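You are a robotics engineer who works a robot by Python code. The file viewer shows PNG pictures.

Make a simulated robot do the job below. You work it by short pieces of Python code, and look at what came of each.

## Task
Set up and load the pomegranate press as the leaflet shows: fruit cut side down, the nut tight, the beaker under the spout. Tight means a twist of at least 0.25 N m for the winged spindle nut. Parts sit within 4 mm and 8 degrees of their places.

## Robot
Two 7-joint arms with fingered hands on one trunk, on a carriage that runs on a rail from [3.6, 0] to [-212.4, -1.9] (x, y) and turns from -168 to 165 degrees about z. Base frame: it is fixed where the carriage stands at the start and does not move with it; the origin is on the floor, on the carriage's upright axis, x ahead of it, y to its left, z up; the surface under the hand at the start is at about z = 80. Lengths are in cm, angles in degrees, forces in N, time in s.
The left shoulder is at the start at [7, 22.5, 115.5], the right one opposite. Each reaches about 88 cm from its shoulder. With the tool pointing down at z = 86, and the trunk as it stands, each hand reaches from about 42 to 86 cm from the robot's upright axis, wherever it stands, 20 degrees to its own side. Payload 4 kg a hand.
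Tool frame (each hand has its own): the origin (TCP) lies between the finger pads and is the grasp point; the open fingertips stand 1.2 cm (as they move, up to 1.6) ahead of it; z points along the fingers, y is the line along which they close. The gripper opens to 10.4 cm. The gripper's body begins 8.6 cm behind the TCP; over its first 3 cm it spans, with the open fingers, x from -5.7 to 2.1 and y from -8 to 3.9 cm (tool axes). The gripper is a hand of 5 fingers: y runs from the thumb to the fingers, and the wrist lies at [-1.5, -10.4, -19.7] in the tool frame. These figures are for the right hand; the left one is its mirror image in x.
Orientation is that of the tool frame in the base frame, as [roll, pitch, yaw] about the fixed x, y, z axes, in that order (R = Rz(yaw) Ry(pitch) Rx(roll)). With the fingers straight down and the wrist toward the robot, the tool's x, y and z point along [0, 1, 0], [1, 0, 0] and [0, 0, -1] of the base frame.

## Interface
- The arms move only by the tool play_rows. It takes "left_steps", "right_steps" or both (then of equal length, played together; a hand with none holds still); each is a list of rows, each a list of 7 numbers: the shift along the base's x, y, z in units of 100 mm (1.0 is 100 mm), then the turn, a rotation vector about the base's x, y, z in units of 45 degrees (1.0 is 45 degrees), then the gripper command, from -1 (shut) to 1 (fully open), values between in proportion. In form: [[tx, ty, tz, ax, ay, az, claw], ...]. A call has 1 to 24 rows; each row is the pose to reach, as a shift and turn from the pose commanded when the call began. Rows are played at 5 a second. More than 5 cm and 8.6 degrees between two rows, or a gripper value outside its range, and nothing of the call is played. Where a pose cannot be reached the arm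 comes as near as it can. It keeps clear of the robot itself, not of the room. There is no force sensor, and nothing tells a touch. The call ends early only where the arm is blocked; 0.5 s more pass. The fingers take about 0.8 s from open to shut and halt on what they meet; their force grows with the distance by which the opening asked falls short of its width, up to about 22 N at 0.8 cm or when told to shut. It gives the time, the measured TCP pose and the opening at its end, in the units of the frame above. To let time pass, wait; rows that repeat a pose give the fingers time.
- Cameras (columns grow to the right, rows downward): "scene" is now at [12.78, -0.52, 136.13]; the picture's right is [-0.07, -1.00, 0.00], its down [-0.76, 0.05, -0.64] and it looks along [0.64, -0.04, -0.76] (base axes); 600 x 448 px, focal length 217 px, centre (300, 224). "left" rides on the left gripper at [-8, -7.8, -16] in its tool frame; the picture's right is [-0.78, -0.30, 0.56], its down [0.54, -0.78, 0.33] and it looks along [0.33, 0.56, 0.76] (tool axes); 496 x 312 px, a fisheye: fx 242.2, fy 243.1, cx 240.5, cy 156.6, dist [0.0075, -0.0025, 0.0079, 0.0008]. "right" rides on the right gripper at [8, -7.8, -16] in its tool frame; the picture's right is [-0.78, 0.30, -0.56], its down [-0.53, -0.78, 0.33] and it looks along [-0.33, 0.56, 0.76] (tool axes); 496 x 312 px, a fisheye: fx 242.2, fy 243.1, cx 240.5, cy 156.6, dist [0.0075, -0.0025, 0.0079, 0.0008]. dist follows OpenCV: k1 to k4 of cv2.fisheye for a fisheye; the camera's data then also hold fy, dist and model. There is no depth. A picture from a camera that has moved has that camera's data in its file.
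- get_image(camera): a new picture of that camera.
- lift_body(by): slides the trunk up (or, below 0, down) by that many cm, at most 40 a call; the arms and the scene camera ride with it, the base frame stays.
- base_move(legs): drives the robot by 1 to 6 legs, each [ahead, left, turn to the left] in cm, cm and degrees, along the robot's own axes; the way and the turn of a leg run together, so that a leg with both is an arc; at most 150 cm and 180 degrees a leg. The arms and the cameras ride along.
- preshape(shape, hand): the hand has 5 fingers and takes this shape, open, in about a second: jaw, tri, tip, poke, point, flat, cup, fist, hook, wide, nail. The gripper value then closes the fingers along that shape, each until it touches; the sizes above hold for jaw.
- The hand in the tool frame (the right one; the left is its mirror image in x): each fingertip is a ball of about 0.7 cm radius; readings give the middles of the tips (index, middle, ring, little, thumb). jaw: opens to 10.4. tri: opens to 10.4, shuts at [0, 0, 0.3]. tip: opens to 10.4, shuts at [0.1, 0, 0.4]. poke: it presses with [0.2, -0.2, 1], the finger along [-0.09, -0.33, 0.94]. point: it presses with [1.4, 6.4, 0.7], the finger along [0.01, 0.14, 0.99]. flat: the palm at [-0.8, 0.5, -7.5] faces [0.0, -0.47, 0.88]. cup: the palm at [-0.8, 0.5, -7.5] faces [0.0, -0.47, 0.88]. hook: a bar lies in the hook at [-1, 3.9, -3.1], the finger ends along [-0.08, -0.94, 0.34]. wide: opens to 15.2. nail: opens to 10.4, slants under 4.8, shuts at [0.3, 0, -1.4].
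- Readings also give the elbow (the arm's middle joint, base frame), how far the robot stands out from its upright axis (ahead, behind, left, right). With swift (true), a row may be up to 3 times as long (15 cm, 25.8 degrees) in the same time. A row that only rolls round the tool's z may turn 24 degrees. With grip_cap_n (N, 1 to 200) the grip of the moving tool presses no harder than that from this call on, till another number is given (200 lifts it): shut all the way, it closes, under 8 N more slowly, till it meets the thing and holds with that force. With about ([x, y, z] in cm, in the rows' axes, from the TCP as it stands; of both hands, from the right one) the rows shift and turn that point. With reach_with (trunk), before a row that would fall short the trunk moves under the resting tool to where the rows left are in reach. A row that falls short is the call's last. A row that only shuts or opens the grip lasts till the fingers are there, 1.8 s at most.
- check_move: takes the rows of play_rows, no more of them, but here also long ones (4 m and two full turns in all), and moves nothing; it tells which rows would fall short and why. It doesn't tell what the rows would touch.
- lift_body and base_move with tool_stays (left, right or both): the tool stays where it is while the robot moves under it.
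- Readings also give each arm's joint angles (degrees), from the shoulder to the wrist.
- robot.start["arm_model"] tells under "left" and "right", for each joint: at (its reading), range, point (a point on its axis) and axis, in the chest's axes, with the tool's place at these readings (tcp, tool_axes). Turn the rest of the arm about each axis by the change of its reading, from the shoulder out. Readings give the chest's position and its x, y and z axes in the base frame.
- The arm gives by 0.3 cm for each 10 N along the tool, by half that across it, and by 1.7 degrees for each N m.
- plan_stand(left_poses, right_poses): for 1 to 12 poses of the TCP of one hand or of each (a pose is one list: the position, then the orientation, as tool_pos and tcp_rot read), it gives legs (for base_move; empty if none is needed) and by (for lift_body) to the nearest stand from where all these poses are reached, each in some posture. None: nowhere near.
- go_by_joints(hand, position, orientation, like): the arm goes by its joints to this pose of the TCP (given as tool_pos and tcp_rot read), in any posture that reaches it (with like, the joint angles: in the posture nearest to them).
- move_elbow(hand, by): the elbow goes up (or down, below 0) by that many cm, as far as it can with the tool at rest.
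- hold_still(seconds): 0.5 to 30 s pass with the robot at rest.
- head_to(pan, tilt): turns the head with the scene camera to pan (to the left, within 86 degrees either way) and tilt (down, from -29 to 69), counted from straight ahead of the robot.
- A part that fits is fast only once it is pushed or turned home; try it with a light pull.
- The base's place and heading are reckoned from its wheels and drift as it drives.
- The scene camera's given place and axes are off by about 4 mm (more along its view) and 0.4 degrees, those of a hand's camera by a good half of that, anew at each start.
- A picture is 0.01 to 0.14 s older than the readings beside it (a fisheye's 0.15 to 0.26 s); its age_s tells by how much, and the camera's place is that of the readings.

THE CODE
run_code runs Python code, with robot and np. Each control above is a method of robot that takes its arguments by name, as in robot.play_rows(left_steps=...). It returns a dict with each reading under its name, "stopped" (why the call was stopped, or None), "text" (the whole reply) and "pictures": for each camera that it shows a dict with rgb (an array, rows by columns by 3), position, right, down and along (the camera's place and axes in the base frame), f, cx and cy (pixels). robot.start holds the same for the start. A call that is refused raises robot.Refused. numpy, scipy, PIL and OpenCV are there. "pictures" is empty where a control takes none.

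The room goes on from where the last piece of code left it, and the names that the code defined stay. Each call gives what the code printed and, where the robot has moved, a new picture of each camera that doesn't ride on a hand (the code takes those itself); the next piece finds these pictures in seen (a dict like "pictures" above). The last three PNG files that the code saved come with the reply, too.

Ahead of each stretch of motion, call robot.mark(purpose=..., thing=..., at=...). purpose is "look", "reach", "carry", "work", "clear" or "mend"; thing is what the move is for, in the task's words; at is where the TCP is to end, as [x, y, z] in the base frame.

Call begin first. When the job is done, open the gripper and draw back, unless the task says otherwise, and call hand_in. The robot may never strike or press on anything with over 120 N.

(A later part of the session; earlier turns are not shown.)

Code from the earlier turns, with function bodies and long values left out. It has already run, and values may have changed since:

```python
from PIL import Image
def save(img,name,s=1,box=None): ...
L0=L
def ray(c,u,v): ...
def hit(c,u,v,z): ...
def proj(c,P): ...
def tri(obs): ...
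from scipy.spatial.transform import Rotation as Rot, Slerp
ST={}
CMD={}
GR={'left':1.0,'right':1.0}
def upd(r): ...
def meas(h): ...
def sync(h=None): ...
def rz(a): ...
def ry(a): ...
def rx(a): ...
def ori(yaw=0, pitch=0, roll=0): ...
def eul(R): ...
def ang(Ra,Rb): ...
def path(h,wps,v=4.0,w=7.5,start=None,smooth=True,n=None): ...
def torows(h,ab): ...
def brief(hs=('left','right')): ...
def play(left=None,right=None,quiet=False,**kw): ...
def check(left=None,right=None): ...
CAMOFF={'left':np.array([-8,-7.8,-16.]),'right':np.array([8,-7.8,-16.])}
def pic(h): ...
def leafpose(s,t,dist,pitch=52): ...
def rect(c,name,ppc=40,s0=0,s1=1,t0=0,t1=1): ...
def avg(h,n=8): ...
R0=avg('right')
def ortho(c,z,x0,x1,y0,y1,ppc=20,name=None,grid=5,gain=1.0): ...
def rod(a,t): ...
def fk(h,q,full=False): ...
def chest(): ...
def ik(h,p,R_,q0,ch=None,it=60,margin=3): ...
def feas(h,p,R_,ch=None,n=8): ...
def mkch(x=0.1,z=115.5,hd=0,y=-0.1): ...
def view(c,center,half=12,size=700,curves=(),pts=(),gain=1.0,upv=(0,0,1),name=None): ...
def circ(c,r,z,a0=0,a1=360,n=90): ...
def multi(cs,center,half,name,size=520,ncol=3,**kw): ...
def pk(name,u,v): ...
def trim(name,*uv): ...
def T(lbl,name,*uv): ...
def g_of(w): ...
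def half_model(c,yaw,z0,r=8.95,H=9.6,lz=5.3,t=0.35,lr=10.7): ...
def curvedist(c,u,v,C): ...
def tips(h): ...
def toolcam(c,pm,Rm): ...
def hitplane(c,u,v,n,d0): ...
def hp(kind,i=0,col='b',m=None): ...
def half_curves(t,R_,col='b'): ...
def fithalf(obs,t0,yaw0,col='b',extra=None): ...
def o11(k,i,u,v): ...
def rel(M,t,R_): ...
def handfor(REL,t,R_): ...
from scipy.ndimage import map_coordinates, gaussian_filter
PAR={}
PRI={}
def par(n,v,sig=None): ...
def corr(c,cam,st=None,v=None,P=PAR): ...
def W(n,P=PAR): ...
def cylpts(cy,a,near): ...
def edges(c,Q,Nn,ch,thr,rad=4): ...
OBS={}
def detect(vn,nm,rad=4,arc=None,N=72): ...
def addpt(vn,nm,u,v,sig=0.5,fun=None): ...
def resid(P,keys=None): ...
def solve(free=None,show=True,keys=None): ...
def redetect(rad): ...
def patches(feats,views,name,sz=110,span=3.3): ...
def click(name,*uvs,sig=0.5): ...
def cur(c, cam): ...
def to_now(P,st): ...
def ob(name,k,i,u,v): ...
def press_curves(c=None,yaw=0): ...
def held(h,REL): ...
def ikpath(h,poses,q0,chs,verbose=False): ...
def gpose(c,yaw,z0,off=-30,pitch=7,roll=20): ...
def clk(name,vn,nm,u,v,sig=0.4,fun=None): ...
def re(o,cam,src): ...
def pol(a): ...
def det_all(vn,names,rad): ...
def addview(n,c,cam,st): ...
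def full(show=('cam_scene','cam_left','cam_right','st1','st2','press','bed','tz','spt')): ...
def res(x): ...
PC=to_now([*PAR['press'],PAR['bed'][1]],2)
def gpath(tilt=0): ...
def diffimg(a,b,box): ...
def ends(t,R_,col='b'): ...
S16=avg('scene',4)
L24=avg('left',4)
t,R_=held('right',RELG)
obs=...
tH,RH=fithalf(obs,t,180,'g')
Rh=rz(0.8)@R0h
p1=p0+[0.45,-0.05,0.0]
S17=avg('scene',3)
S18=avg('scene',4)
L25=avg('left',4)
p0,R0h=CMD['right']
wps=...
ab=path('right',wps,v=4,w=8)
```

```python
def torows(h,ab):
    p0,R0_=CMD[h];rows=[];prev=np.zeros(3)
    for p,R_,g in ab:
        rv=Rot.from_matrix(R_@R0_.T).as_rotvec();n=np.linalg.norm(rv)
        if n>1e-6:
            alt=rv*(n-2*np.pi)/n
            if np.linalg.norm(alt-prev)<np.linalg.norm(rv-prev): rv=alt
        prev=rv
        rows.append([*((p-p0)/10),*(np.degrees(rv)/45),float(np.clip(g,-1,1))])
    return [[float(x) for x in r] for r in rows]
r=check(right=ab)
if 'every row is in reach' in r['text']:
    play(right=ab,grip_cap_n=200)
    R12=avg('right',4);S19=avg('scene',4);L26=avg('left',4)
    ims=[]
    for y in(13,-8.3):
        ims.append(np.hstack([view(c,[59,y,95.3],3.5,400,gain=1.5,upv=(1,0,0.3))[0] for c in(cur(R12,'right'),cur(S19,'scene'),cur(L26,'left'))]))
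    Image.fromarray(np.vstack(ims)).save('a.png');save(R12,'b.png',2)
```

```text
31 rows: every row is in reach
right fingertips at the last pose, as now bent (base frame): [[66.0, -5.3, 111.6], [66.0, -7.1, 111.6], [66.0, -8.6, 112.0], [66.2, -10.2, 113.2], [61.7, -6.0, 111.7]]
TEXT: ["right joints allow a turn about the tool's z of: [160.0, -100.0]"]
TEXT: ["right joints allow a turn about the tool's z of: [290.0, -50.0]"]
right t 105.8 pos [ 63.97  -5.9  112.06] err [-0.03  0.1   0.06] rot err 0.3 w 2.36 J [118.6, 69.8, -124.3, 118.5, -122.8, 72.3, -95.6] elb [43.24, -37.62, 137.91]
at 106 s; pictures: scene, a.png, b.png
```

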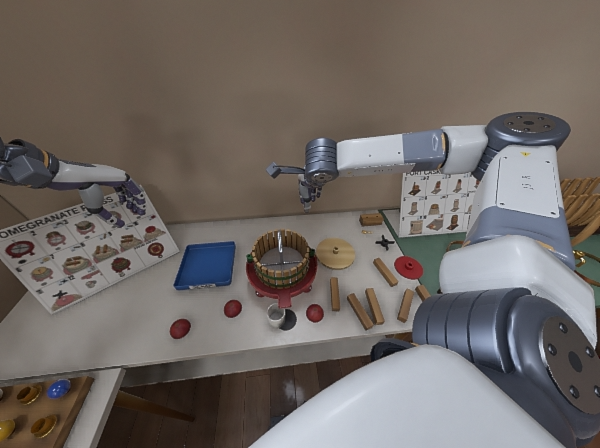

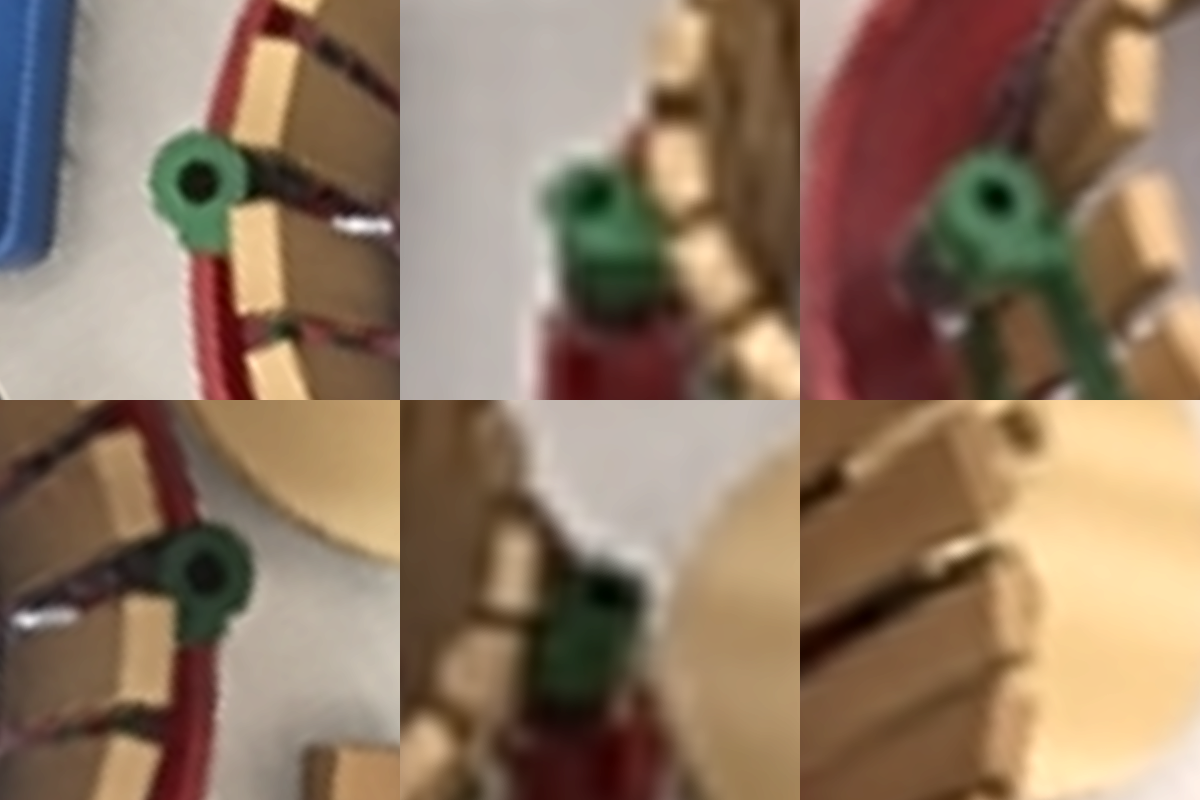

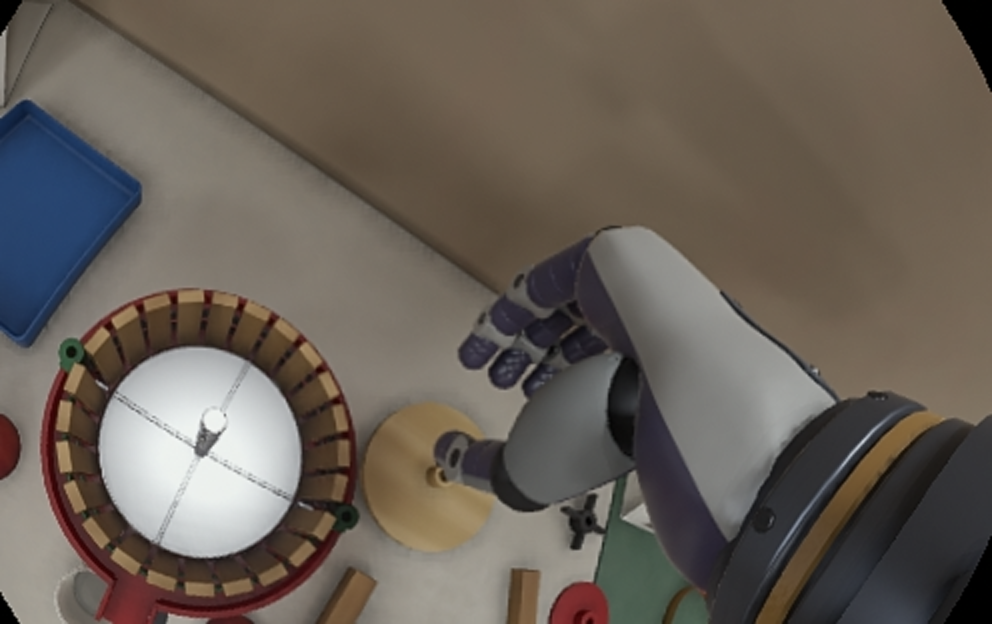

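```python
addview('R12',R12,'right',2);addview('S19',S19,'scene',2);addview('L26',L26,'left',2)
for rad in(5,2.5):
    detect('R12','bed',rad);detect('R12','disc',rad,arc=(60,300));detect('S19','disc',rad);detect('S19','coaster',rad);detect('S19','plate',rad);detect('L26','disc',rad,arc=(-170,20))
    solve(free=['v_R12','v_S19','v_L26'],keys=[k for k in OBS if k[0] in('R12','S19','L26')],show=False)
par('GL',[59.2,13.05,95.4]);par('GR',[59.2,-8.35,95.4])
patches(['spt','GL','GR','nuth'],['R12','S19','L26'],'a.png',sz=130)
def slatfit(c,x0):
    img=gaussian_filter(c['rgb'].astype(float)@[1,0.8,-0.6],0.5)
    def score(x):
        cx,cy,yw,z=x;s=0
        a=np.radians(yw-82.5+15*np.arange(12));u=np.stack([np.cos(a),np.sin(a)],1);v=np.stack([-u[:,1],u[:,0]],1)
        def smp(r,t):
            P=np.c_[np.array([cx,cy])+u*r+v*t,np.full(12,z)];q=proj(c,P);return map_coordinates(img,[q[:,1],q[:,0]],order=1).mean()
        for t in(-.55,0,.55): s+=smp(8.8,t)+smp(9.2,t)-smp(8.45,t)-smp(9.55,t)
        for sg in(-1,1): s+=1.5*(smp(9,sg*.75)-smp(9,sg*1.1))
        return -s
    from scipy.optimize import minimize
    r=minimize(score,x0,method='Nelder-Mead',options=dict(initial_simplex=np.vstack([x0,x0+np.diag([.15,.15,1,.2])]),xatol=1e-3,fatol=1e-3))
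    return r.x
for yw in(0,180):
    x=slatfit(W('R12'),np.array([59.05,2.38,yw,97.7]));print(x,[np.r_[x[:2],0]+rz(x[2])@[0,s*10.7,0] for s in(1,-1)])
print(PAR['press'],PAR['v_R12'],PAR['bL2'],PAR['bR2'])
```

```text
[59.3   2.48  0.22 97.22] [array([59.26, 13.18,  0.  ]), array([59.34, -8.22,  0.  ])]
[ 59.1    2.38 180.35  97.32] [array([59.17, -8.32,  0.  ]), array([59.04, 13.08,  0.  ])]
[59.02  2.38] [-0.05  0.03 -0.02 -0.07 -0.09  0.02] [58.79 13.18 93.93] [59.02 -8.27 93.88]
at 106 s; pictures: a.png
```

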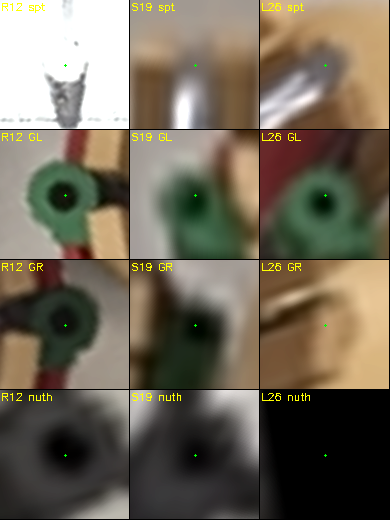

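```python
click('a.png',(65,196),(324,202),(65,324),(66,451),sig=0.35);click('a.png',(193,201),(201,324),(198,452),sig=0.7)
robot.mark(purpose='reach',thing='pin',at=[80,-36,81])
r=robot.lift_body(by=-17,tool_stays='right');upd(r);print(r['stopped'],ST['chest position']);sync('left')
r=robot.preshape(shape='tip',hand='right');upd(r);GR['right']=1.0
print(ST['right_fingertips'],ST['right_gripper_width']);brief()
p1=np.array([84,-40,97.]);R1_=ori(5,18,0)
ab=path('right',[(np.array([70,-20,108.]),ori(2,8,0),0.2),(p1,R1_,g_of(3.0))])
check(right=ab)
```

```text
None [-0.03, 0.07, 115.55]
[[0.1, 5.73, 0.31], [-0.84, -0.34, -4.35], [-2.54, -0.68, -5.14], [-3.58, -0.9, -5.79], [-0.04, -5.81, 0.2]] 9.17
left t 109.6 pos [ 50.23  33.22 105.99] err [ 0.   -0.03 -0.01] rot err 0.2 w 2.71 J [81.8, 26.8, -59.5, 85.7, 83.7, -79.0, -5.4] elb [15.19, 50.21, 112.06]
right t 109.6 pos [ 63.82  -5.84 112.01] err [-0.18  0.16  0.01] rot err 0.3 w 9.17 J [134.4, 66.4, -114.4, 111.4, -103.5, 87.5, -109.6] elb [42.53, -36.7, 125.75]
11 rows: every row is in reach
right fingertips at the last pose, as now bent (base frame): [[89.3, -39.3, 98.5], [82.4, -40.9, 101.2], [81.8, -42.6, 101.7], [81.5, -43.7, 102.3], [78.4, -40.3, 95.0]]
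at 110 s; pictures: scene
```

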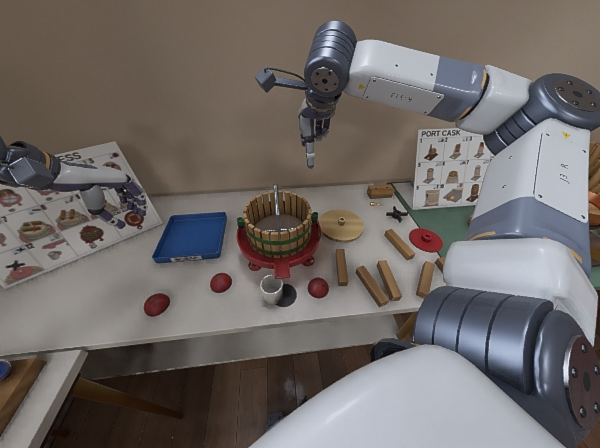

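```python
p1=np.array([84,-39.5,96.]);R1_=ori(0,4,0)
ab=path('right',[(np.array([70,-20,108.]),ori(0,2,0),0.2),(p1,R1_,g_of(3.0))])
r=check(right=ab)
if 'every row' in r['text']:
    play(right=ab);print(ST['right_fingertips'])
    R13=avg('right',6);S20=avg('scene',4)
    save(R13,'a.png',2)
    ortho(cur(R13,'right'),80.4,74,96,-50,-30,36,'b.png',grid=2,gain=1.3)
```

```text
11 rows: every row is in reach
right fingertips at the last pose, as now bent (base frame): [[89.7, -39.4, 96.3], [83.1, -40.3, 100.7], [82.8, -41.9, 101.5], [82.5, -43.0, 102.2], [78.0, -39.4, 95.5]]
TEXT: ["right joints allow a turn about the tool's z of: [90.0, 0.0]"]
right t 114.7 pos [ 83.64 -39.44  96.18] err [-0.36  0.06  0.18] rot err 0.5 w 2.97 J [107.5, 81.1, -112.8, 57.0, -89.7, 45.8, -172.5] elb [40.01, -41.54, 116.79]
[[-0.01, 2.07, 0.38], [-0.88, -0.35, -4.77], [-2.59, -0.66, -5.53], [-3.68, -0.82, -6.18], [0.04, -2.1, 0.27]]
at 115 s; pictures: scene, a.png, b.png
```

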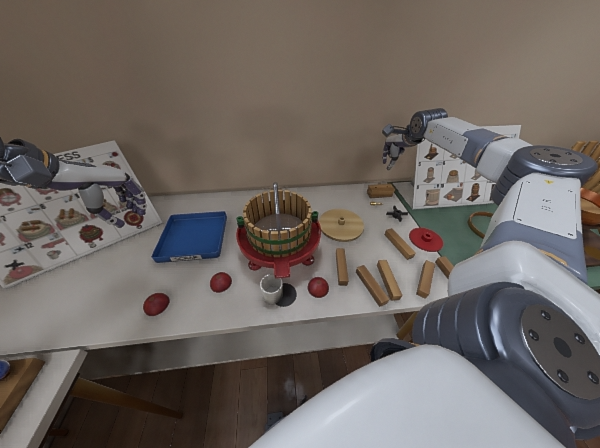

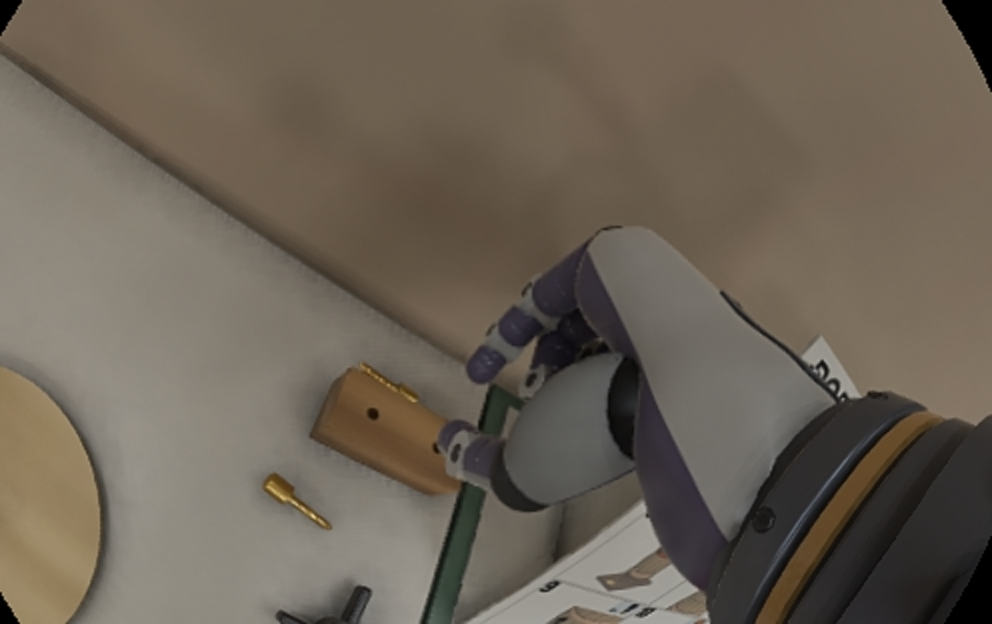

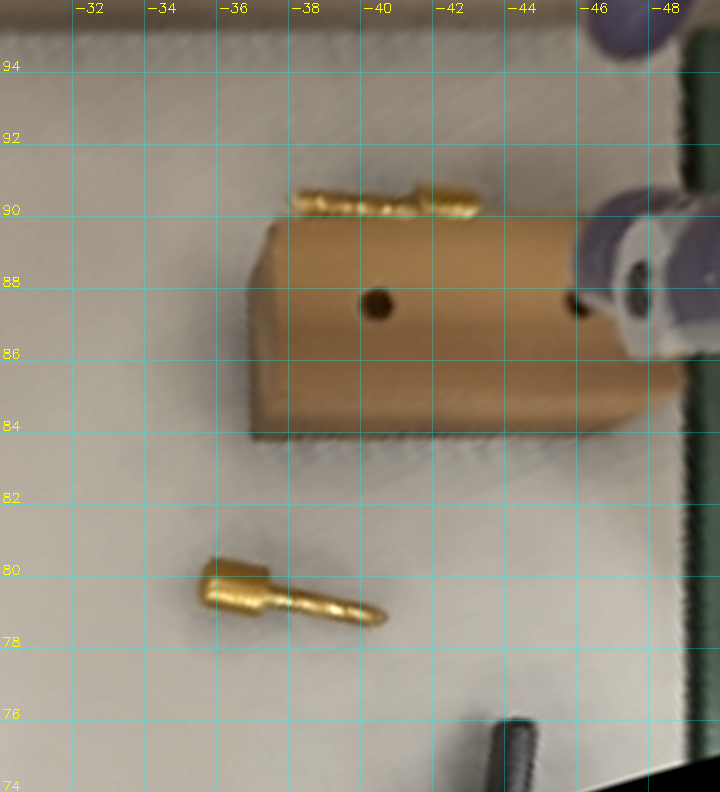

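```python
addview('R13',R13,'right',2);detect('R13','disc',5)
multi([cur(R13,'right'),W('R0'),W('L0')],[83,-40.5,81.5],8,'a.png',size=560,gain=1.3,upv=(1,0,0.3))
M13r=meas('right');tc=toolcam(cur(R13,'right'),*M13r)
for nm,(u,v),xs in [('idxPIP',(527,293),(0.8,1.0)),('idxDIP',(491,335),(0.7,0.9)),('midDIP',(533,381),(-0.1,-0.3)),('midPIP',(560,325),(-0.1,-0.3)),('thIP',(458,452),(0.7,0.9)),('thMCP',(510,485),(0,0.5))]:
    print(nm,[hitplane(tc,u/2,v/2,[1,0,0],x) for x in xs])
hd=ST['robot x, y, heading'][2]
Rpick=ori(-11.5,0,-45);Rins=ori(0,0,45)
print('lean',Rpick@[0,0,-1],Rins@[0,0,-1])
seq=path('right',[(np.array([79.7,-35,87]),Rpick,None),(np.array([79.7,-36.5,80.8]),Rpick,None),(np.array([77,-33,92]),Rpick,None),(np.array([59.2,-12,103]),Rins,None),(np.array([59.2,-8.3,97]),Rins,None)])
check(right=seq)
o=ikpath('right',[(a[0],a[1]) for a in seq],ST['right_joint angles'],[chest()]*len(seq));print(o[::3].round())
```

```text
idxPIP [array([ 0.8 ,  3.49, -3.21]), array([ 1.  ,  3.18, -3.57])]
idxDIP [array([ 0.7 ,  2.27, -1.26]), array([ 0.9 ,  1.99, -1.67])]
midDIP [array([-0.1 , -0.14, -3.9 ]), array([-0.3 ,  0.06, -3.6 ])]
midPIP [array([-0.1 ,  1.99, -4.6 ]), array([-0.3 ,  2.24, -4.31])]
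thIP [array([ 0.7 , -2.94, -1.92]), array([ 0.9 , -3.08, -2.31])]
thMCP [array([ 0.  , -4.  , -4.46]), array([ 0.5 , -4.24, -5.2 ])]
lean [0.14 0.69 0.71] [ 0.   -0.71  0.71]
25 rows: every row is in reach
right fingertips at the last pose, as now bent (base frame): [[61.2, -7.9, 96.8], [58.7, -12.2, 99.8], [58.4, -13.8, 99.2], [58.3, -15.2, 98.8], [57.0, -8.0, 96.8]]
[[ 107.   80. -115.   61. -101.   47. -163.    0.]
 [ 102.   74. -120.   71. -128.   60. -139.    0.]
 [  91.   63. -123.   67. -137.   70. -127.    0.]
 [  96.   67. -121.   76. -139.   78. -129.    0.]
 [ 104.   77. -113.   92. -133.   82. -130.    0.]
 [ 108.   87. -106.  105. -122.   77. -126.    0.]
 [ 110.   97. -102.  114. -110.   66. -121.    0.]
 [ 111.  106. -103.  123. -100.   51. -117.    0.]
 [ 107.  104. -115.  127. -116.   32. -100.    0.]]
at 115 s; pictures: scene, a.png
```

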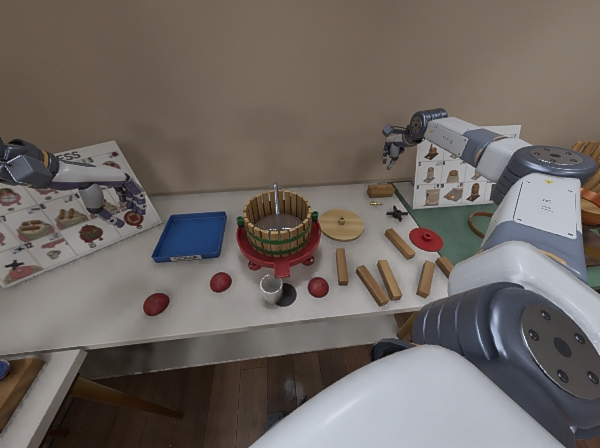

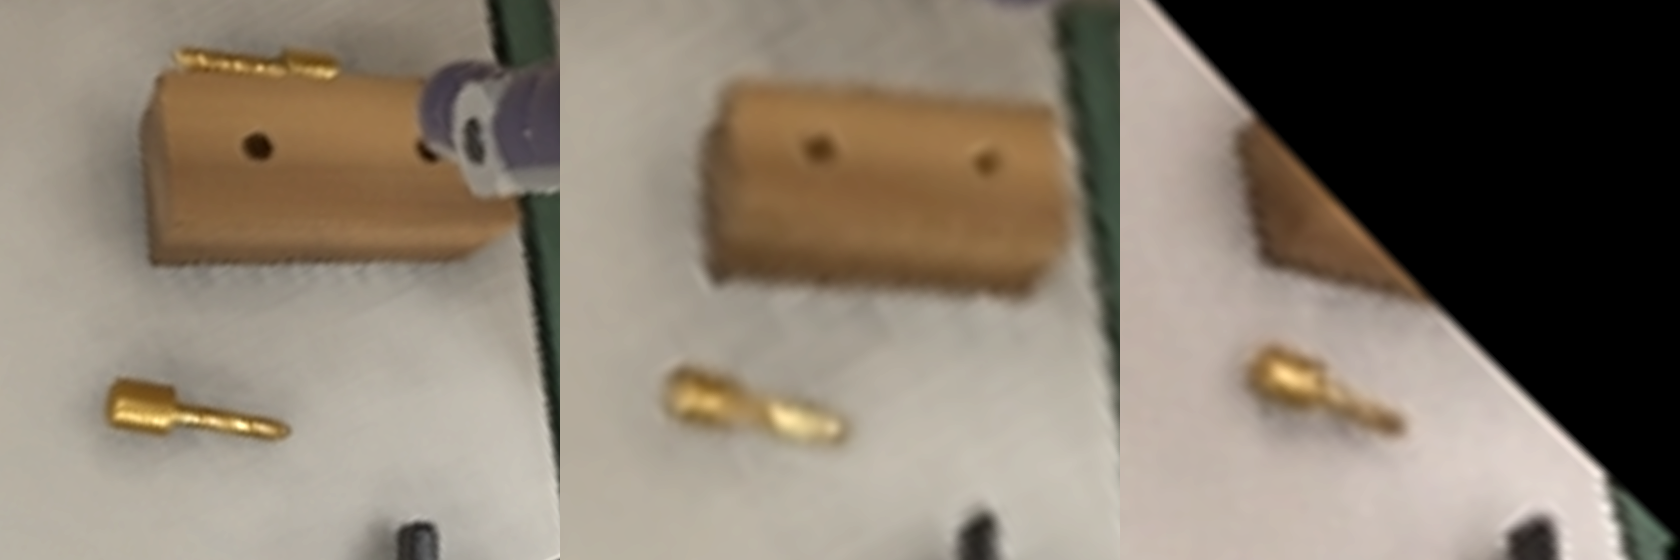

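```python
T('p1 tip','a.png',(291,431),(850,430),(1406,430));T('p1 head','a.png',(142,406),(703,396),(1288,376));T('hole','a.png',(258,147),(820,150));T('corner','a.png',(152,264),(712,281),(1262,265))
oP=dict(tip=pk('a.png',291,431),head=pk('a.png',142,406),hole=pk('a.png',258,147),corner=pk('a.png',152,264),p2tip=pk('a.png',176,55),p2end=pk('a.png',338,68))
pp=np.array([79.7,-35.2,85.0])
ab=path('right',[(pp+[0.8,0,3],ori(-10,0,-38),None),(pp,Rpick,None,2)],w=7)
play(right=ab)
R14=avg('right',6);M14r=meas('right')
multi([cur(R14,'right')],[82,-38.5,81.5],8,'a.png',size=800,gain=1.3,pts=tips('right')[[0,4]])
```

```text
p1 tip [ 78.88 -40.84  80.15] 0.2
p1 head [ 79.67 -36.59  80.29] 0.4
hole [ 86.52 -39.81  82.8 ] 0.2
corner [ 84.03 -37.29  79.35] 0.7
TEXT: ["right joints allow a turn about the tool's z of: [70.0, -30.0]"]
right t 116.6 pos [ 79.47 -35.13  85.08] err [-0.23  0.07  0.08] rot err 0.1 w 3.06 J [94.2, 62.8, -126.3, 68.7, -135.6, 70.7, -126.2] elb [46.56, -33.18, 115.32]
at 117 s; pictures: scene, a.png
```

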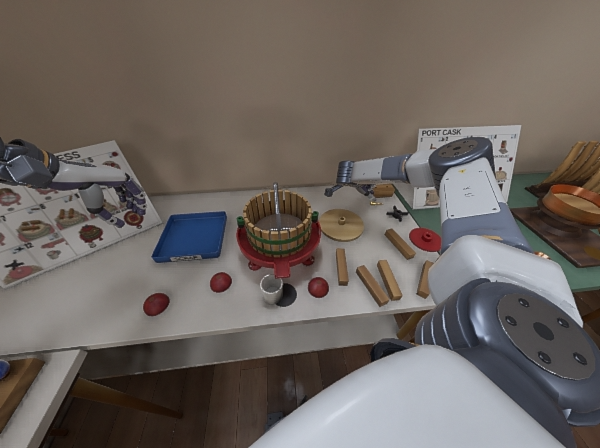

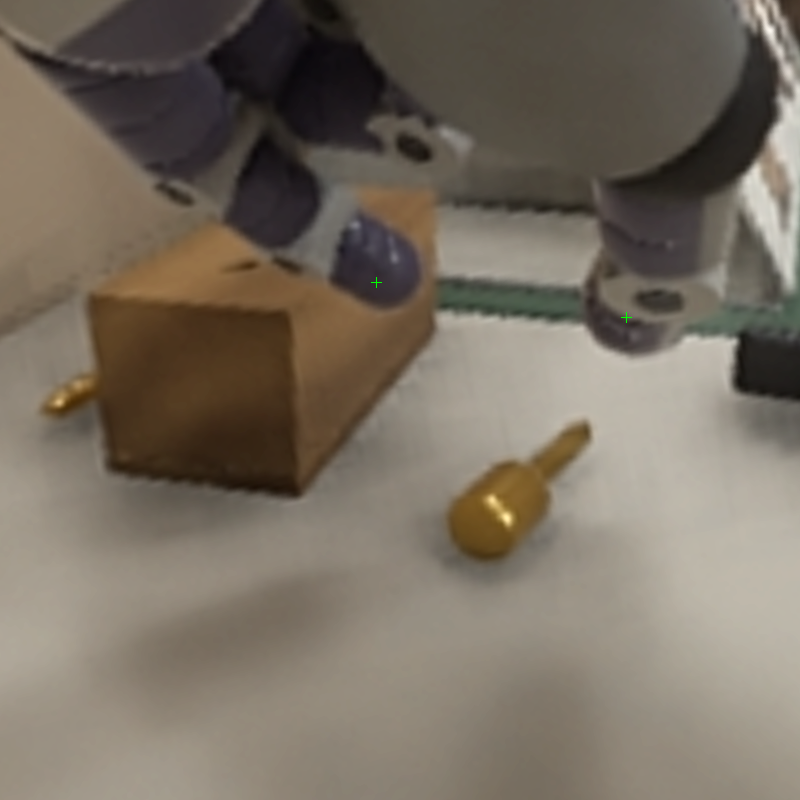

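```python
def tr2(lbl,*o):
    P,res=tri(o);print(lbl,P,np.abs(res).max());return P
ptip=tr2('tip',oP['tip'],pk('a.png',588,426));phead=tr2('head',oP['head'],pk('a.png',500,509));tr2('corner',oP['corner'],pk('a.png',301,494));tr2('hole',oP['hole'],pk('a.png',240,267));tr2('p2tip',oP['p2tip'],pk('a.png',43,411))
print('back corner',hit(*pk('a.png',108,466),79.9),'front',hit(*pk('a.png',301,494),79.9),'top',hitplane(*pk('a.png',92,296),[0,1,0],-37.2),hitplane(*pk('a.png',291,311),[0,1,0],-37.2))
c=pk('a.png',484,525);print('end face',hitplane(*c,[0,1,0],-35.75))
print('diam',np.linalg.norm(hitplane(*pk('a.png',449,522),[0,1,0],-35.75)-hitplane(*pk('a.png',519,528),[0,1,0],-35.75)))
```

```text
tip [ 78.68 -40.78  80.46] 1.1
head [ 79.57 -36.55  80.43] 1.2
corner [ 83.82 -37.19  79.79] 1.4
hole [ 86.03 -39.59  83.64] 1.2
p2tip [ 90.33 -38.19  80.35] 1.1
back corner [ 87.85 -36.94  79.9 ] front [ 83.56 -36.97  79.9 ] top [ 87.99 -37.2   83.49] [ 83.73 -37.2   83.61]
end face [ 79.55 -35.75  80.49]
diam 1.281047021794849
at 117 s; pictures: none, as the robot has not moved
```

```python
gp=np.array([79.75,-36.25,80.85])
play(right=path('right',[(gp+[0,0.3,1.5],Rpick,None,1.5),(gp,Rpick,None,0.6)]))
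print(tips('right')[[0,4]])
R15=avg('right',3)
play(right=[(gp,Rpick,-1)],grip_cap_n=10)
print(tips('right')[[0,4]],ST['right_fingertips'])
R16=avg('right',3);M16r=meas('right')
multi([cur(R15,'right'),cur(R16,'right')],[79.6,-37,80.8],4,'a.png',size=600,gain=1.3)
```

```text
TEXT: ["right joints allow a turn about the tool's z of: [60.0, -30.0]"]
right t 118.1 pos [ 79.56 -36.1   81.14] err [-0.19  0.15  0.29] rot err 0.3 w 3.08 J [88.0, 60.4, -126.4, 63.5, -135.2, 65.6, -123.2] elb [47.06, -32.01, 113.69]
[[ 81.68 -36.83  80.82]
 [ 77.2  -35.94  80.98]]
TEXT: ["right joints allow a turn about the tool's z of: [60.0, -30.0]"]
right t 118.8 pos [ 79.63 -36.23  81.13] err [-0.12  0.02  0.28] rot err 0.3 w 1.92 J [88.1, 60.5, -126.4, 63.6, -135.3, 65.6, -123.2] elb [47.17, -32.28, 113.28]
[[ 81.32 -36.86  80.77]
 [ 77.95 -36.07  81.01]] [[0.05, 1.78, 0.46], [-0.98, -0.42, -4.71], [-2.59, -0.66, -5.53], [-3.68, -0.82, -6.18], [-0.04, -1.68, 0.2]]
at 119 s; pictures: scene, a.png
```

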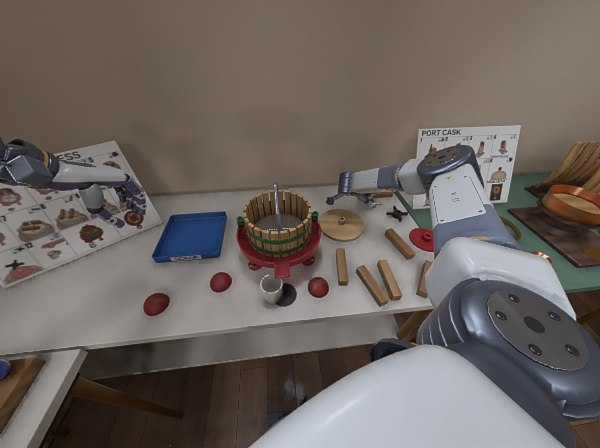

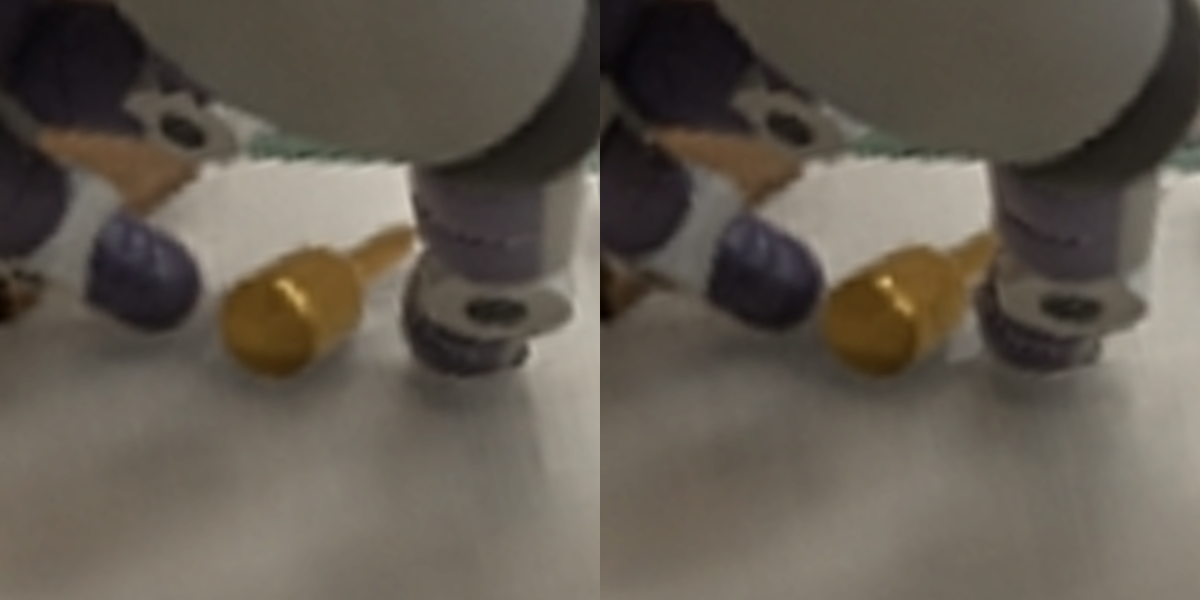

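```python
play(right=[(gp+[0.05,0,-0.15],Rpick,-1)]*3)
print(tips('right')[[0,4]],ST['right_fingertips'])
R16=avg('right',3);M16r=meas('right')
multi([cur(R16,'right')],[79.6,-37,80.8],4,'a.png',size=600,gain=1.3,pts=tips('right')[[0,4]])
```

```text
TEXT: ["right joints allow a turn about the tool's z of: [60.0, -30.0]"]
right t 119.9 pos [ 79.67 -36.14  81.14] err [-0.13  0.11  0.44] rot err 0.3 w 0.76 J [88.0, 60.3, -126.4, 63.3, -135.5, 65.5, -123.0] elb [47.3, -31.87, 113.54]
[[ 80.72 -36.66  80.74]
 [ 78.56 -36.13  80.9 ]] [[0.07, 1.13, 0.5], [-0.89, -0.28, -5.17], [-2.53, -0.77, -5.9], [-3.64, -0.81, -6.47], [0.02, -1.09, 0.32]]
at 120 s; pictures: scene, a.png
```

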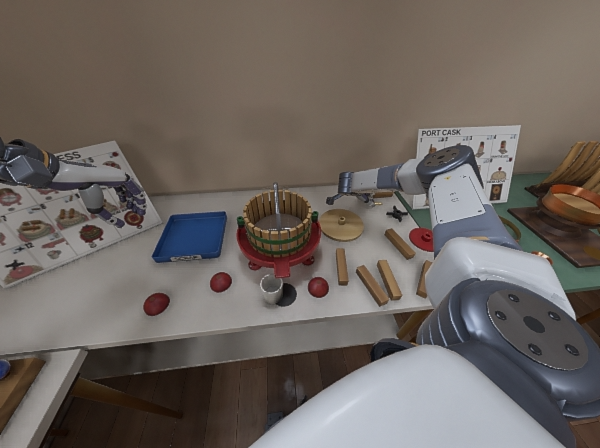

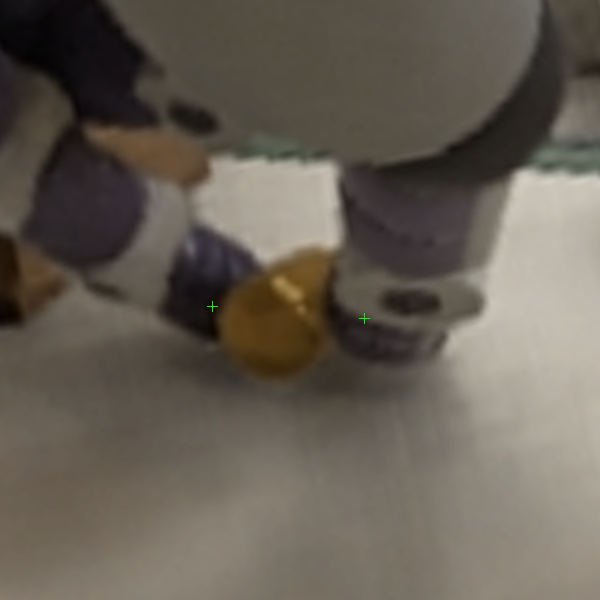

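```python
Mg=meas('right')
axis0=(ptip-phead)/np.linalg.norm(ptip-phead);print('axis in tool',Mg[1].T@axis0,'tip in tool',Mg[1].T@(ptip-Mg[0]))
robot.mark(purpose='carry',thing='pin',at=[59.2,-8.4,97])
play(right=path('right',[(gp+[0,0.2,1.5],Rpick,None,0.7),(gp+[-1,1,6],Rpick,None,2)]))
print(ST['right_fingertips'])
R17=avg('right',3);S21=avg('scene',3)
p=meas('right')[0]
multi([cur(R17,'right'),cur(S21,'scene')],p+[0,-1,0],4,'a.png',size=500,gain=1.3)
```

```text
axis in tool [-0.71 -0.01  0.7 ] tip in tool [-2.88 -0.07  3.83]
TEXT: ["right joints allow a turn about the tool's z of: [80.0, -30.0]"]
right t 121.3 pos [ 78.46 -35.02  86.97] err [-0.29  0.23  0.12] rot err 0.4 w 0.65 J [96.8, 65.6, -125.2, 73.4, -137.2, 73.7, -127.2] elb [45.8, -34.65, 115.94]
[[0.07, 1.13, 0.5], [-0.84, -0.28, -5.73], [-2.55, -0.47, -6.33], [-3.7, -0.67, -6.85], [0.09, -1.25, 0.32]]
at 121 s; pictures: scene, a.png
```

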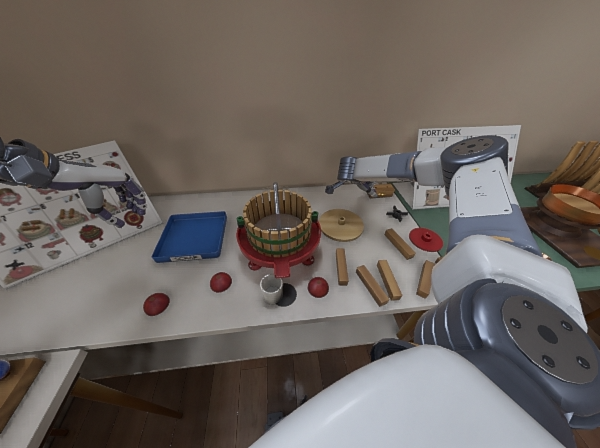

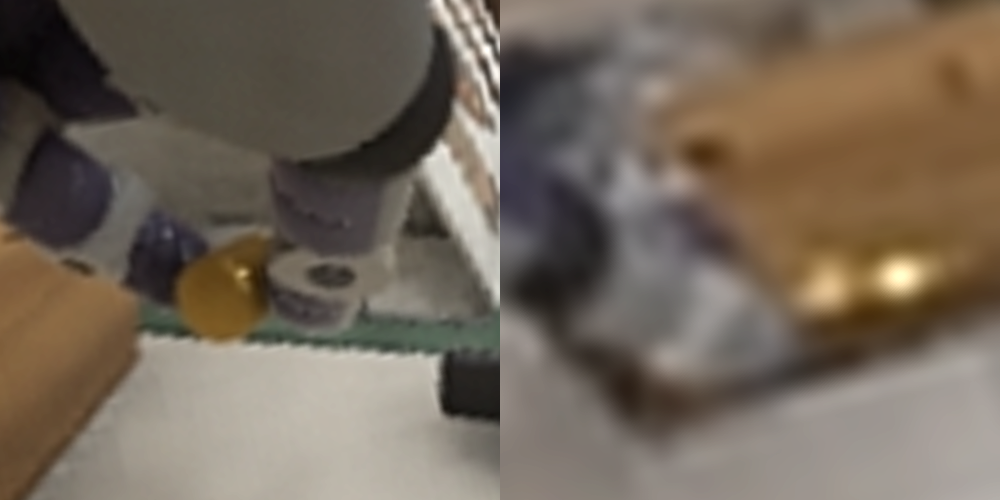

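```python
def camat(h,p,R_):
    s=1 if h=='right' else -1
    c=dict(R0 if h=='right' else L0)
    al=np.array([-0.33*s,0.56,0.76]);ri=np.array([-0.78,0.30*s,-0.56*s]);al/=np.linalg.norm(al);ri-=al*(ri@al);ri/=np.linalg.norm(ri)
    c.update(position=p+R_@CAMOFF[h],right=R_@ri,along=R_@al,down=R_@np.cross(al,ri));return c
GRn=to_now(PAR['GR'],2);GLn=to_now(PAR['GL'],2);print(GRn,GLn)
pl=np.array([52,19,107.]);Rl=ori(-62,10,0)
c=camat('left',pl,Rl);print(c['position'],proj(c,[GRn,GRn+[0,0,6],GLn,GLn+[0,0,6],[49,21,81],[44,37,81]]))
TIP=Mg[1].T@(ptip-Mg[0]);AX=Mg[1].T@axis0
def align(R_,ax):
    a=R_@ax;v=np.cross(a,[0,0,-1]);return Rot.from_rotvec(v/max(np.linalg.norm(v),1e-9)*np.arcsin(np.linalg.norm(v))).as_matrix()@R_
Rins=align(ori(0,0,45),AX)
pr=GRn+[0,0,3.0]-Rins@TIP;print(pr)
abR=path('right',[(np.array([70,-24,99.]),ori(-6,0,0),None),(pr+[0,-2,1.5],Rins,None),(pr,Rins,None,1.5)],v=3,w=7)
abL=path('left',[(pl,Rl,None)],n=len(abR))
check(left=abL,right=abR)
```

```text
[59.24 -8.36 95.4 ] [59.25 13.04 95.4 ]
[ 40.03  24.48 121.4 ] [[277.52  82.31]
 [259.65  60.06]
 [260.57 191.44]
 [234.28 173.65]
 [352.81 263.83]
 [369.14 365.02]]
[ 59.25  -9.07 103.14]
15 rows: every row is in reach
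left fingertips at the last pose, as now bent (base frame): [[52.5, 16.7, 107.0], [54.0, 17.5, 107.0], [55.5, 18.3, 107.4], [56.8, 19.1, 108.6], [51.1, 20.8, 106.3]]
right fingertips at the last pose, as now bent (base frame): [[60.3, -8.5, 102.9], [58.8, -13.6, 106.5], [58.6, -15.3, 105.9], [58.5, -16.4, 105.4], [57.8, -8.7, 102.9]]
at 121 s; pictures: scene
```

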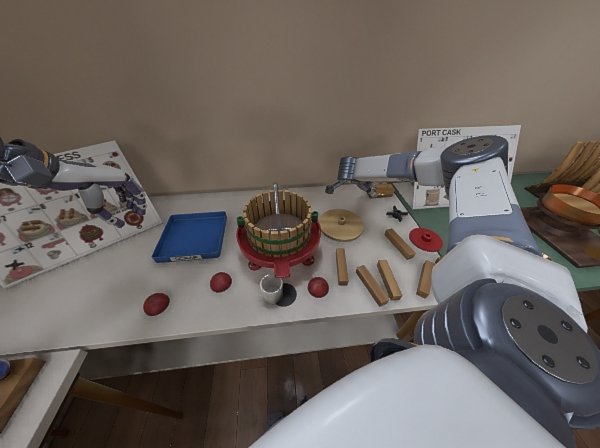

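```python
play(left=abL,right=abR);print(ST['right_fingertips'])
def three(n=4): return [cur(avg('right',n),'right'),cur(avg('scene',n),'scene'),cur(avg('left',n),'left')]
def pinpts(h,TIP,AX):
    M=meas(h);t=M[0]+M[1]@TIP;a=M[1]@AX;return t,a
cs=three();t,a=pinpts('right',TIP,AX);print(t,a)
multi(cs,GRn+[0,0,4],5.5,'a.png',size=600,gain=1.3,pts=[t,t-3.3*a,GRn])
```

```text
TEXT: ["left joints allow a turn about the tool's z of: [70.0, -190.0]", "right joints allow a turn about the tool's z of: [330.0, -20.0]"]
left t 125.0 pos [ 52.09  18.98 107.07] err [ 0.09 -0.02  0.07] rot err 0.1 w 2.71 J [79.5, 12.1, -56.5, 79.0, 95.7, -76.8, -29.1] elb [21.07, 44.2, 110.24]
right t 125.0 pos [ 59.13  -8.9  103.31] err [-0.12  0.17  0.17] rot err 0.3 w 0.48 J [121.5, 106.6, -114.3, 128.4, -104.7, 44.6, -107.1] elb [27.95, -48.13, 110.06]
[[0.07, 1.13, 0.5], [-0.9, -0.26, -5.62], [-2.51, -0.5, -6.31], [-3.7, -0.67, -6.85], [-0.02, -1.2, 0.41]]
[59.11 -8.17 98.57] [-0.  0. -1.]
at 125 s; pictures: scene, a.png
```

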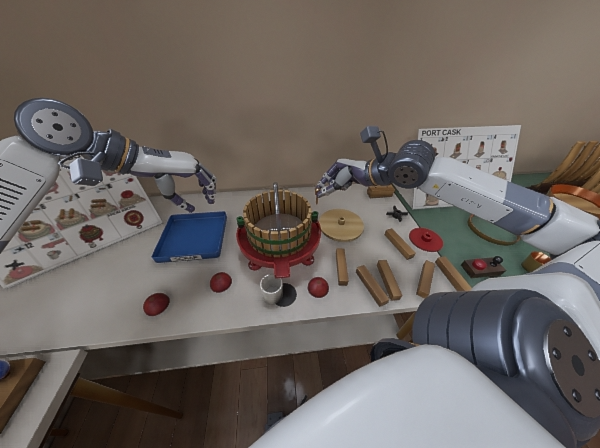

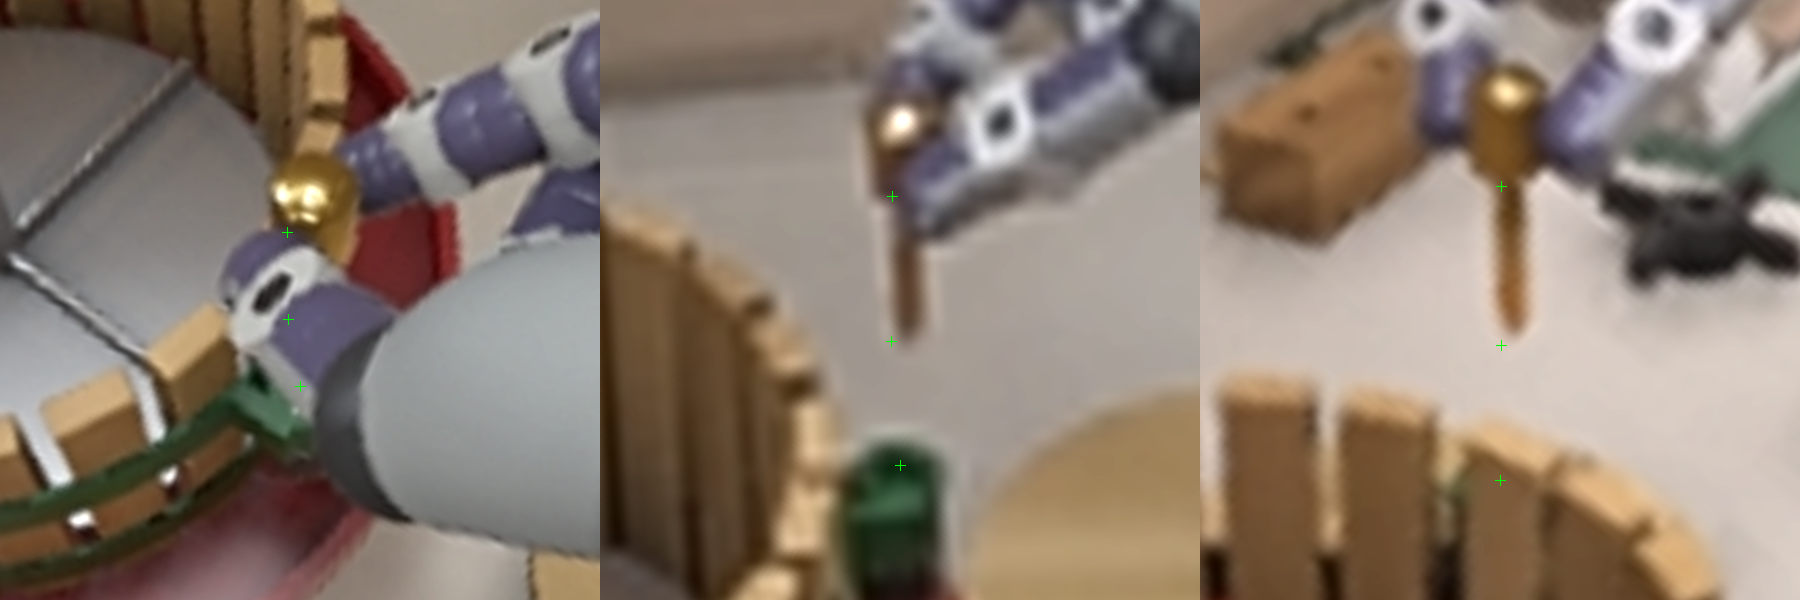

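```python
tp=tr2('tip',pk('a.png',909,345),pk('a.png',1515,338))
sh=tr2('shoulder',pk('a.png',905,200),pk('a.png',1508,172))
print('axis',(tp-sh)/np.linalg.norm(tp-sh),np.linalg.norm(tp-sh))
print('gap by left cam',hitplane(*pk('a.png',1448,440),[0,1,0],2.38-8.6),'hole by scene',hit(*pk('a.png',897,466),95.4))
print('gap prev',hitplane(*pk('a.png',1330,415),[0,1,0],2.38-8.6*np.cos(np.radians(15))),'expected',59.28+8.6*np.sin(np.radians(15)))
addview('L27',avg('left',4),'left',2);PRI['v_L27']=(np.zeros(6),np.array([.1,.1,.1,.2,.2,.2]))
patches(['spt','GL','hub','nuth'],['L27'],'b.png',sz=130)
print(slatfit(W('L27'),np.array([59.1,2.38,180.35,97.3])),slatfit(W('L27'),np.array([59.3,2.48,0.2,97.3])))
```

```text
tip [58.97 -8.47 98.57] 0.1
shoulder [ 59.05  -8.41 101.94] 0.6
axis [-0.02 -0.02 -1.  ] 3.369202180662108
gap by left cam [59.06 -6.22 97.6 ] hole by scene [59.23 -8.3  95.4 ]
gap prev [61.43 -5.93 97.51] expected 61.50584378788168
[ 59.32   2.02 180.71  97.37] [59.38  2.19  3.03 97.46]
at 125 s; pictures: b.png
```

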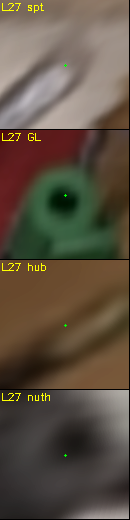

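```python
M=meas('right');tp2=tp+[0.15,-0.05,0]
TIP=M[1].T@(tp2-M[0]);AX=M[1].T@((tp-sh)/np.linalg.norm(tp-sh))
def servo(h,tgt,TIP,R_=None,v=1.0,g=None,quiet=True,**kw):
    M=meas(h);R_=CMD[h][1] if R_ is None else R_
    Rm=R_@CMD[h][1].T@M[1]
    p=np.array(tgt)-Rm@TIP+(CMD[h][0]-M[0])
    play(**{h:path(h,[(p,R_,g,v)])},quiet=quiet,**kw)
    M=meas(h);t=M[0]+M[1]@TIP;print('point',t,'to target',np.array(tgt)-t,'cmd err',M[0]-CMD[h][0],'rot',round(ang(M[1],CMD[h][1]),2))
servo('right',GRn+[0,0,0.5],TIP,v=0.9)
cs=three();t,a=pinpts('right',TIP,AX)
multi(cs,GRn+[0,0,2.2],4,'a.png',size=600,gain=1.3,pts=[t-3.37*a,GRn])
```

```text
TEXT: ["right joints allow a turn about the tool's z of: [330.0, -20.0]"]
point [59.39 -8.38 95.82] to target [-0.15  0.02  0.08] cmd err [0.03 0.15 0.09] rot 0.32
at 126 s; pictures: scene, a.png
```

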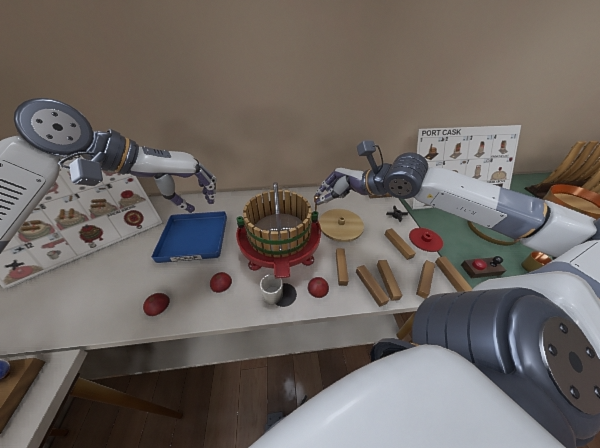

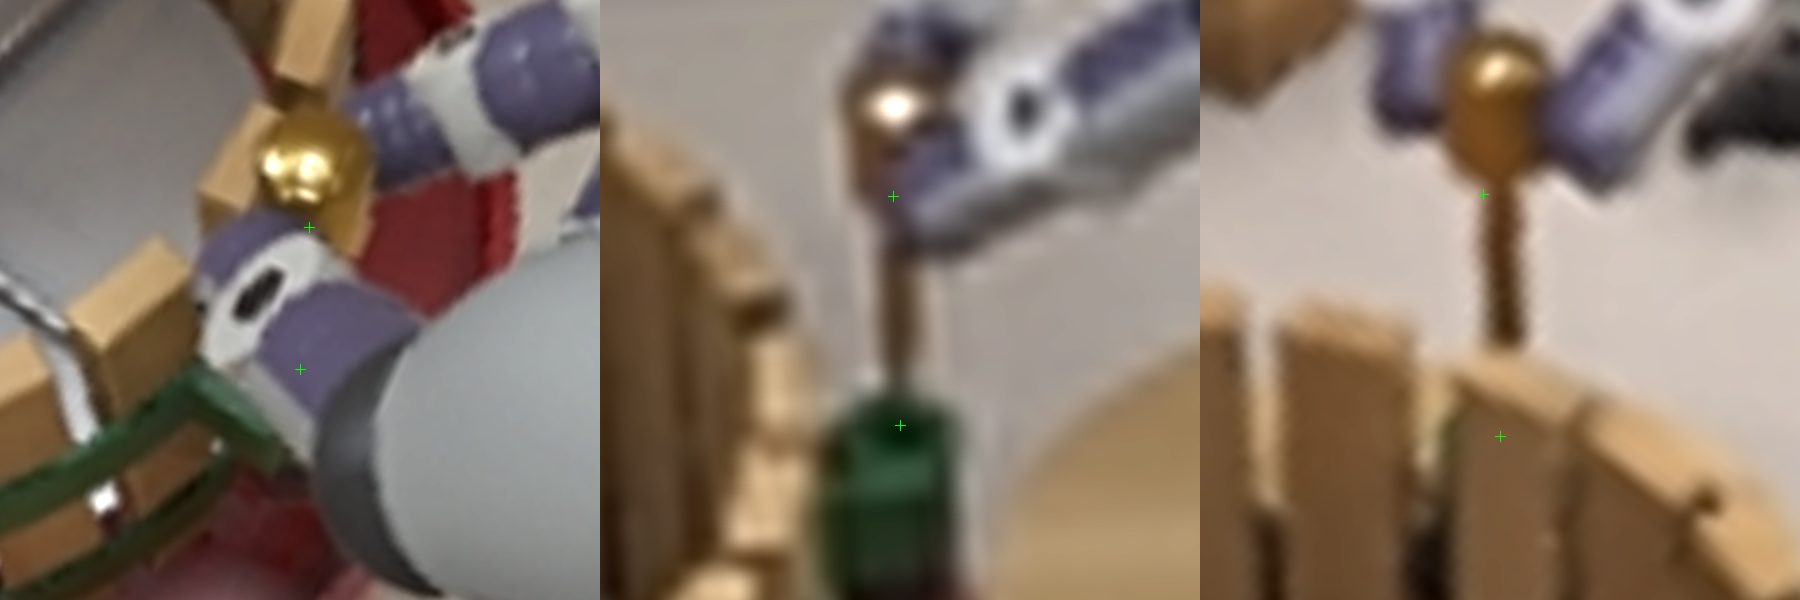

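```python
robot.mark(purpose='work',thing='pin',at=[59.2,-9,97])
p0,Rc=CMD['right']
play(right=path('right',[(p0+[-0.04,0.04,-1.6],Rc,None,0.35)]))
print(ST['right_fingertips'])
cs=three(3);t,a=pinpts('right',TIP,AX);print(t)
multi(cs,GRn+[0,0,1.2],4,'a.png',size=500,gain=1.3,pts=[t-3.37*a])
```

```text
TEXT: ["right joints allow a turn about the tool's z of: [330.0, -20.0]"]
right t 127.3 pos [59.25 -8.67 98.84] err [-0.08  0.2  -0.03] rot err 0.2 w 0.48 J [117.4, 106.6, -119.7, 127.8, -111.3, 36.7, -104.8] elb [28.1, -47.99, 110.55]
[[0.07, 1.13, 0.5], [-0.9, -0.26, -5.62], [-2.51, -0.5, -6.31], [-3.7, -0.67, -6.85], [-0.02, -1.2, 0.41]]
[59.24 -8.3  94.1 ]
at 127 s; pictures: scene, a.png
```

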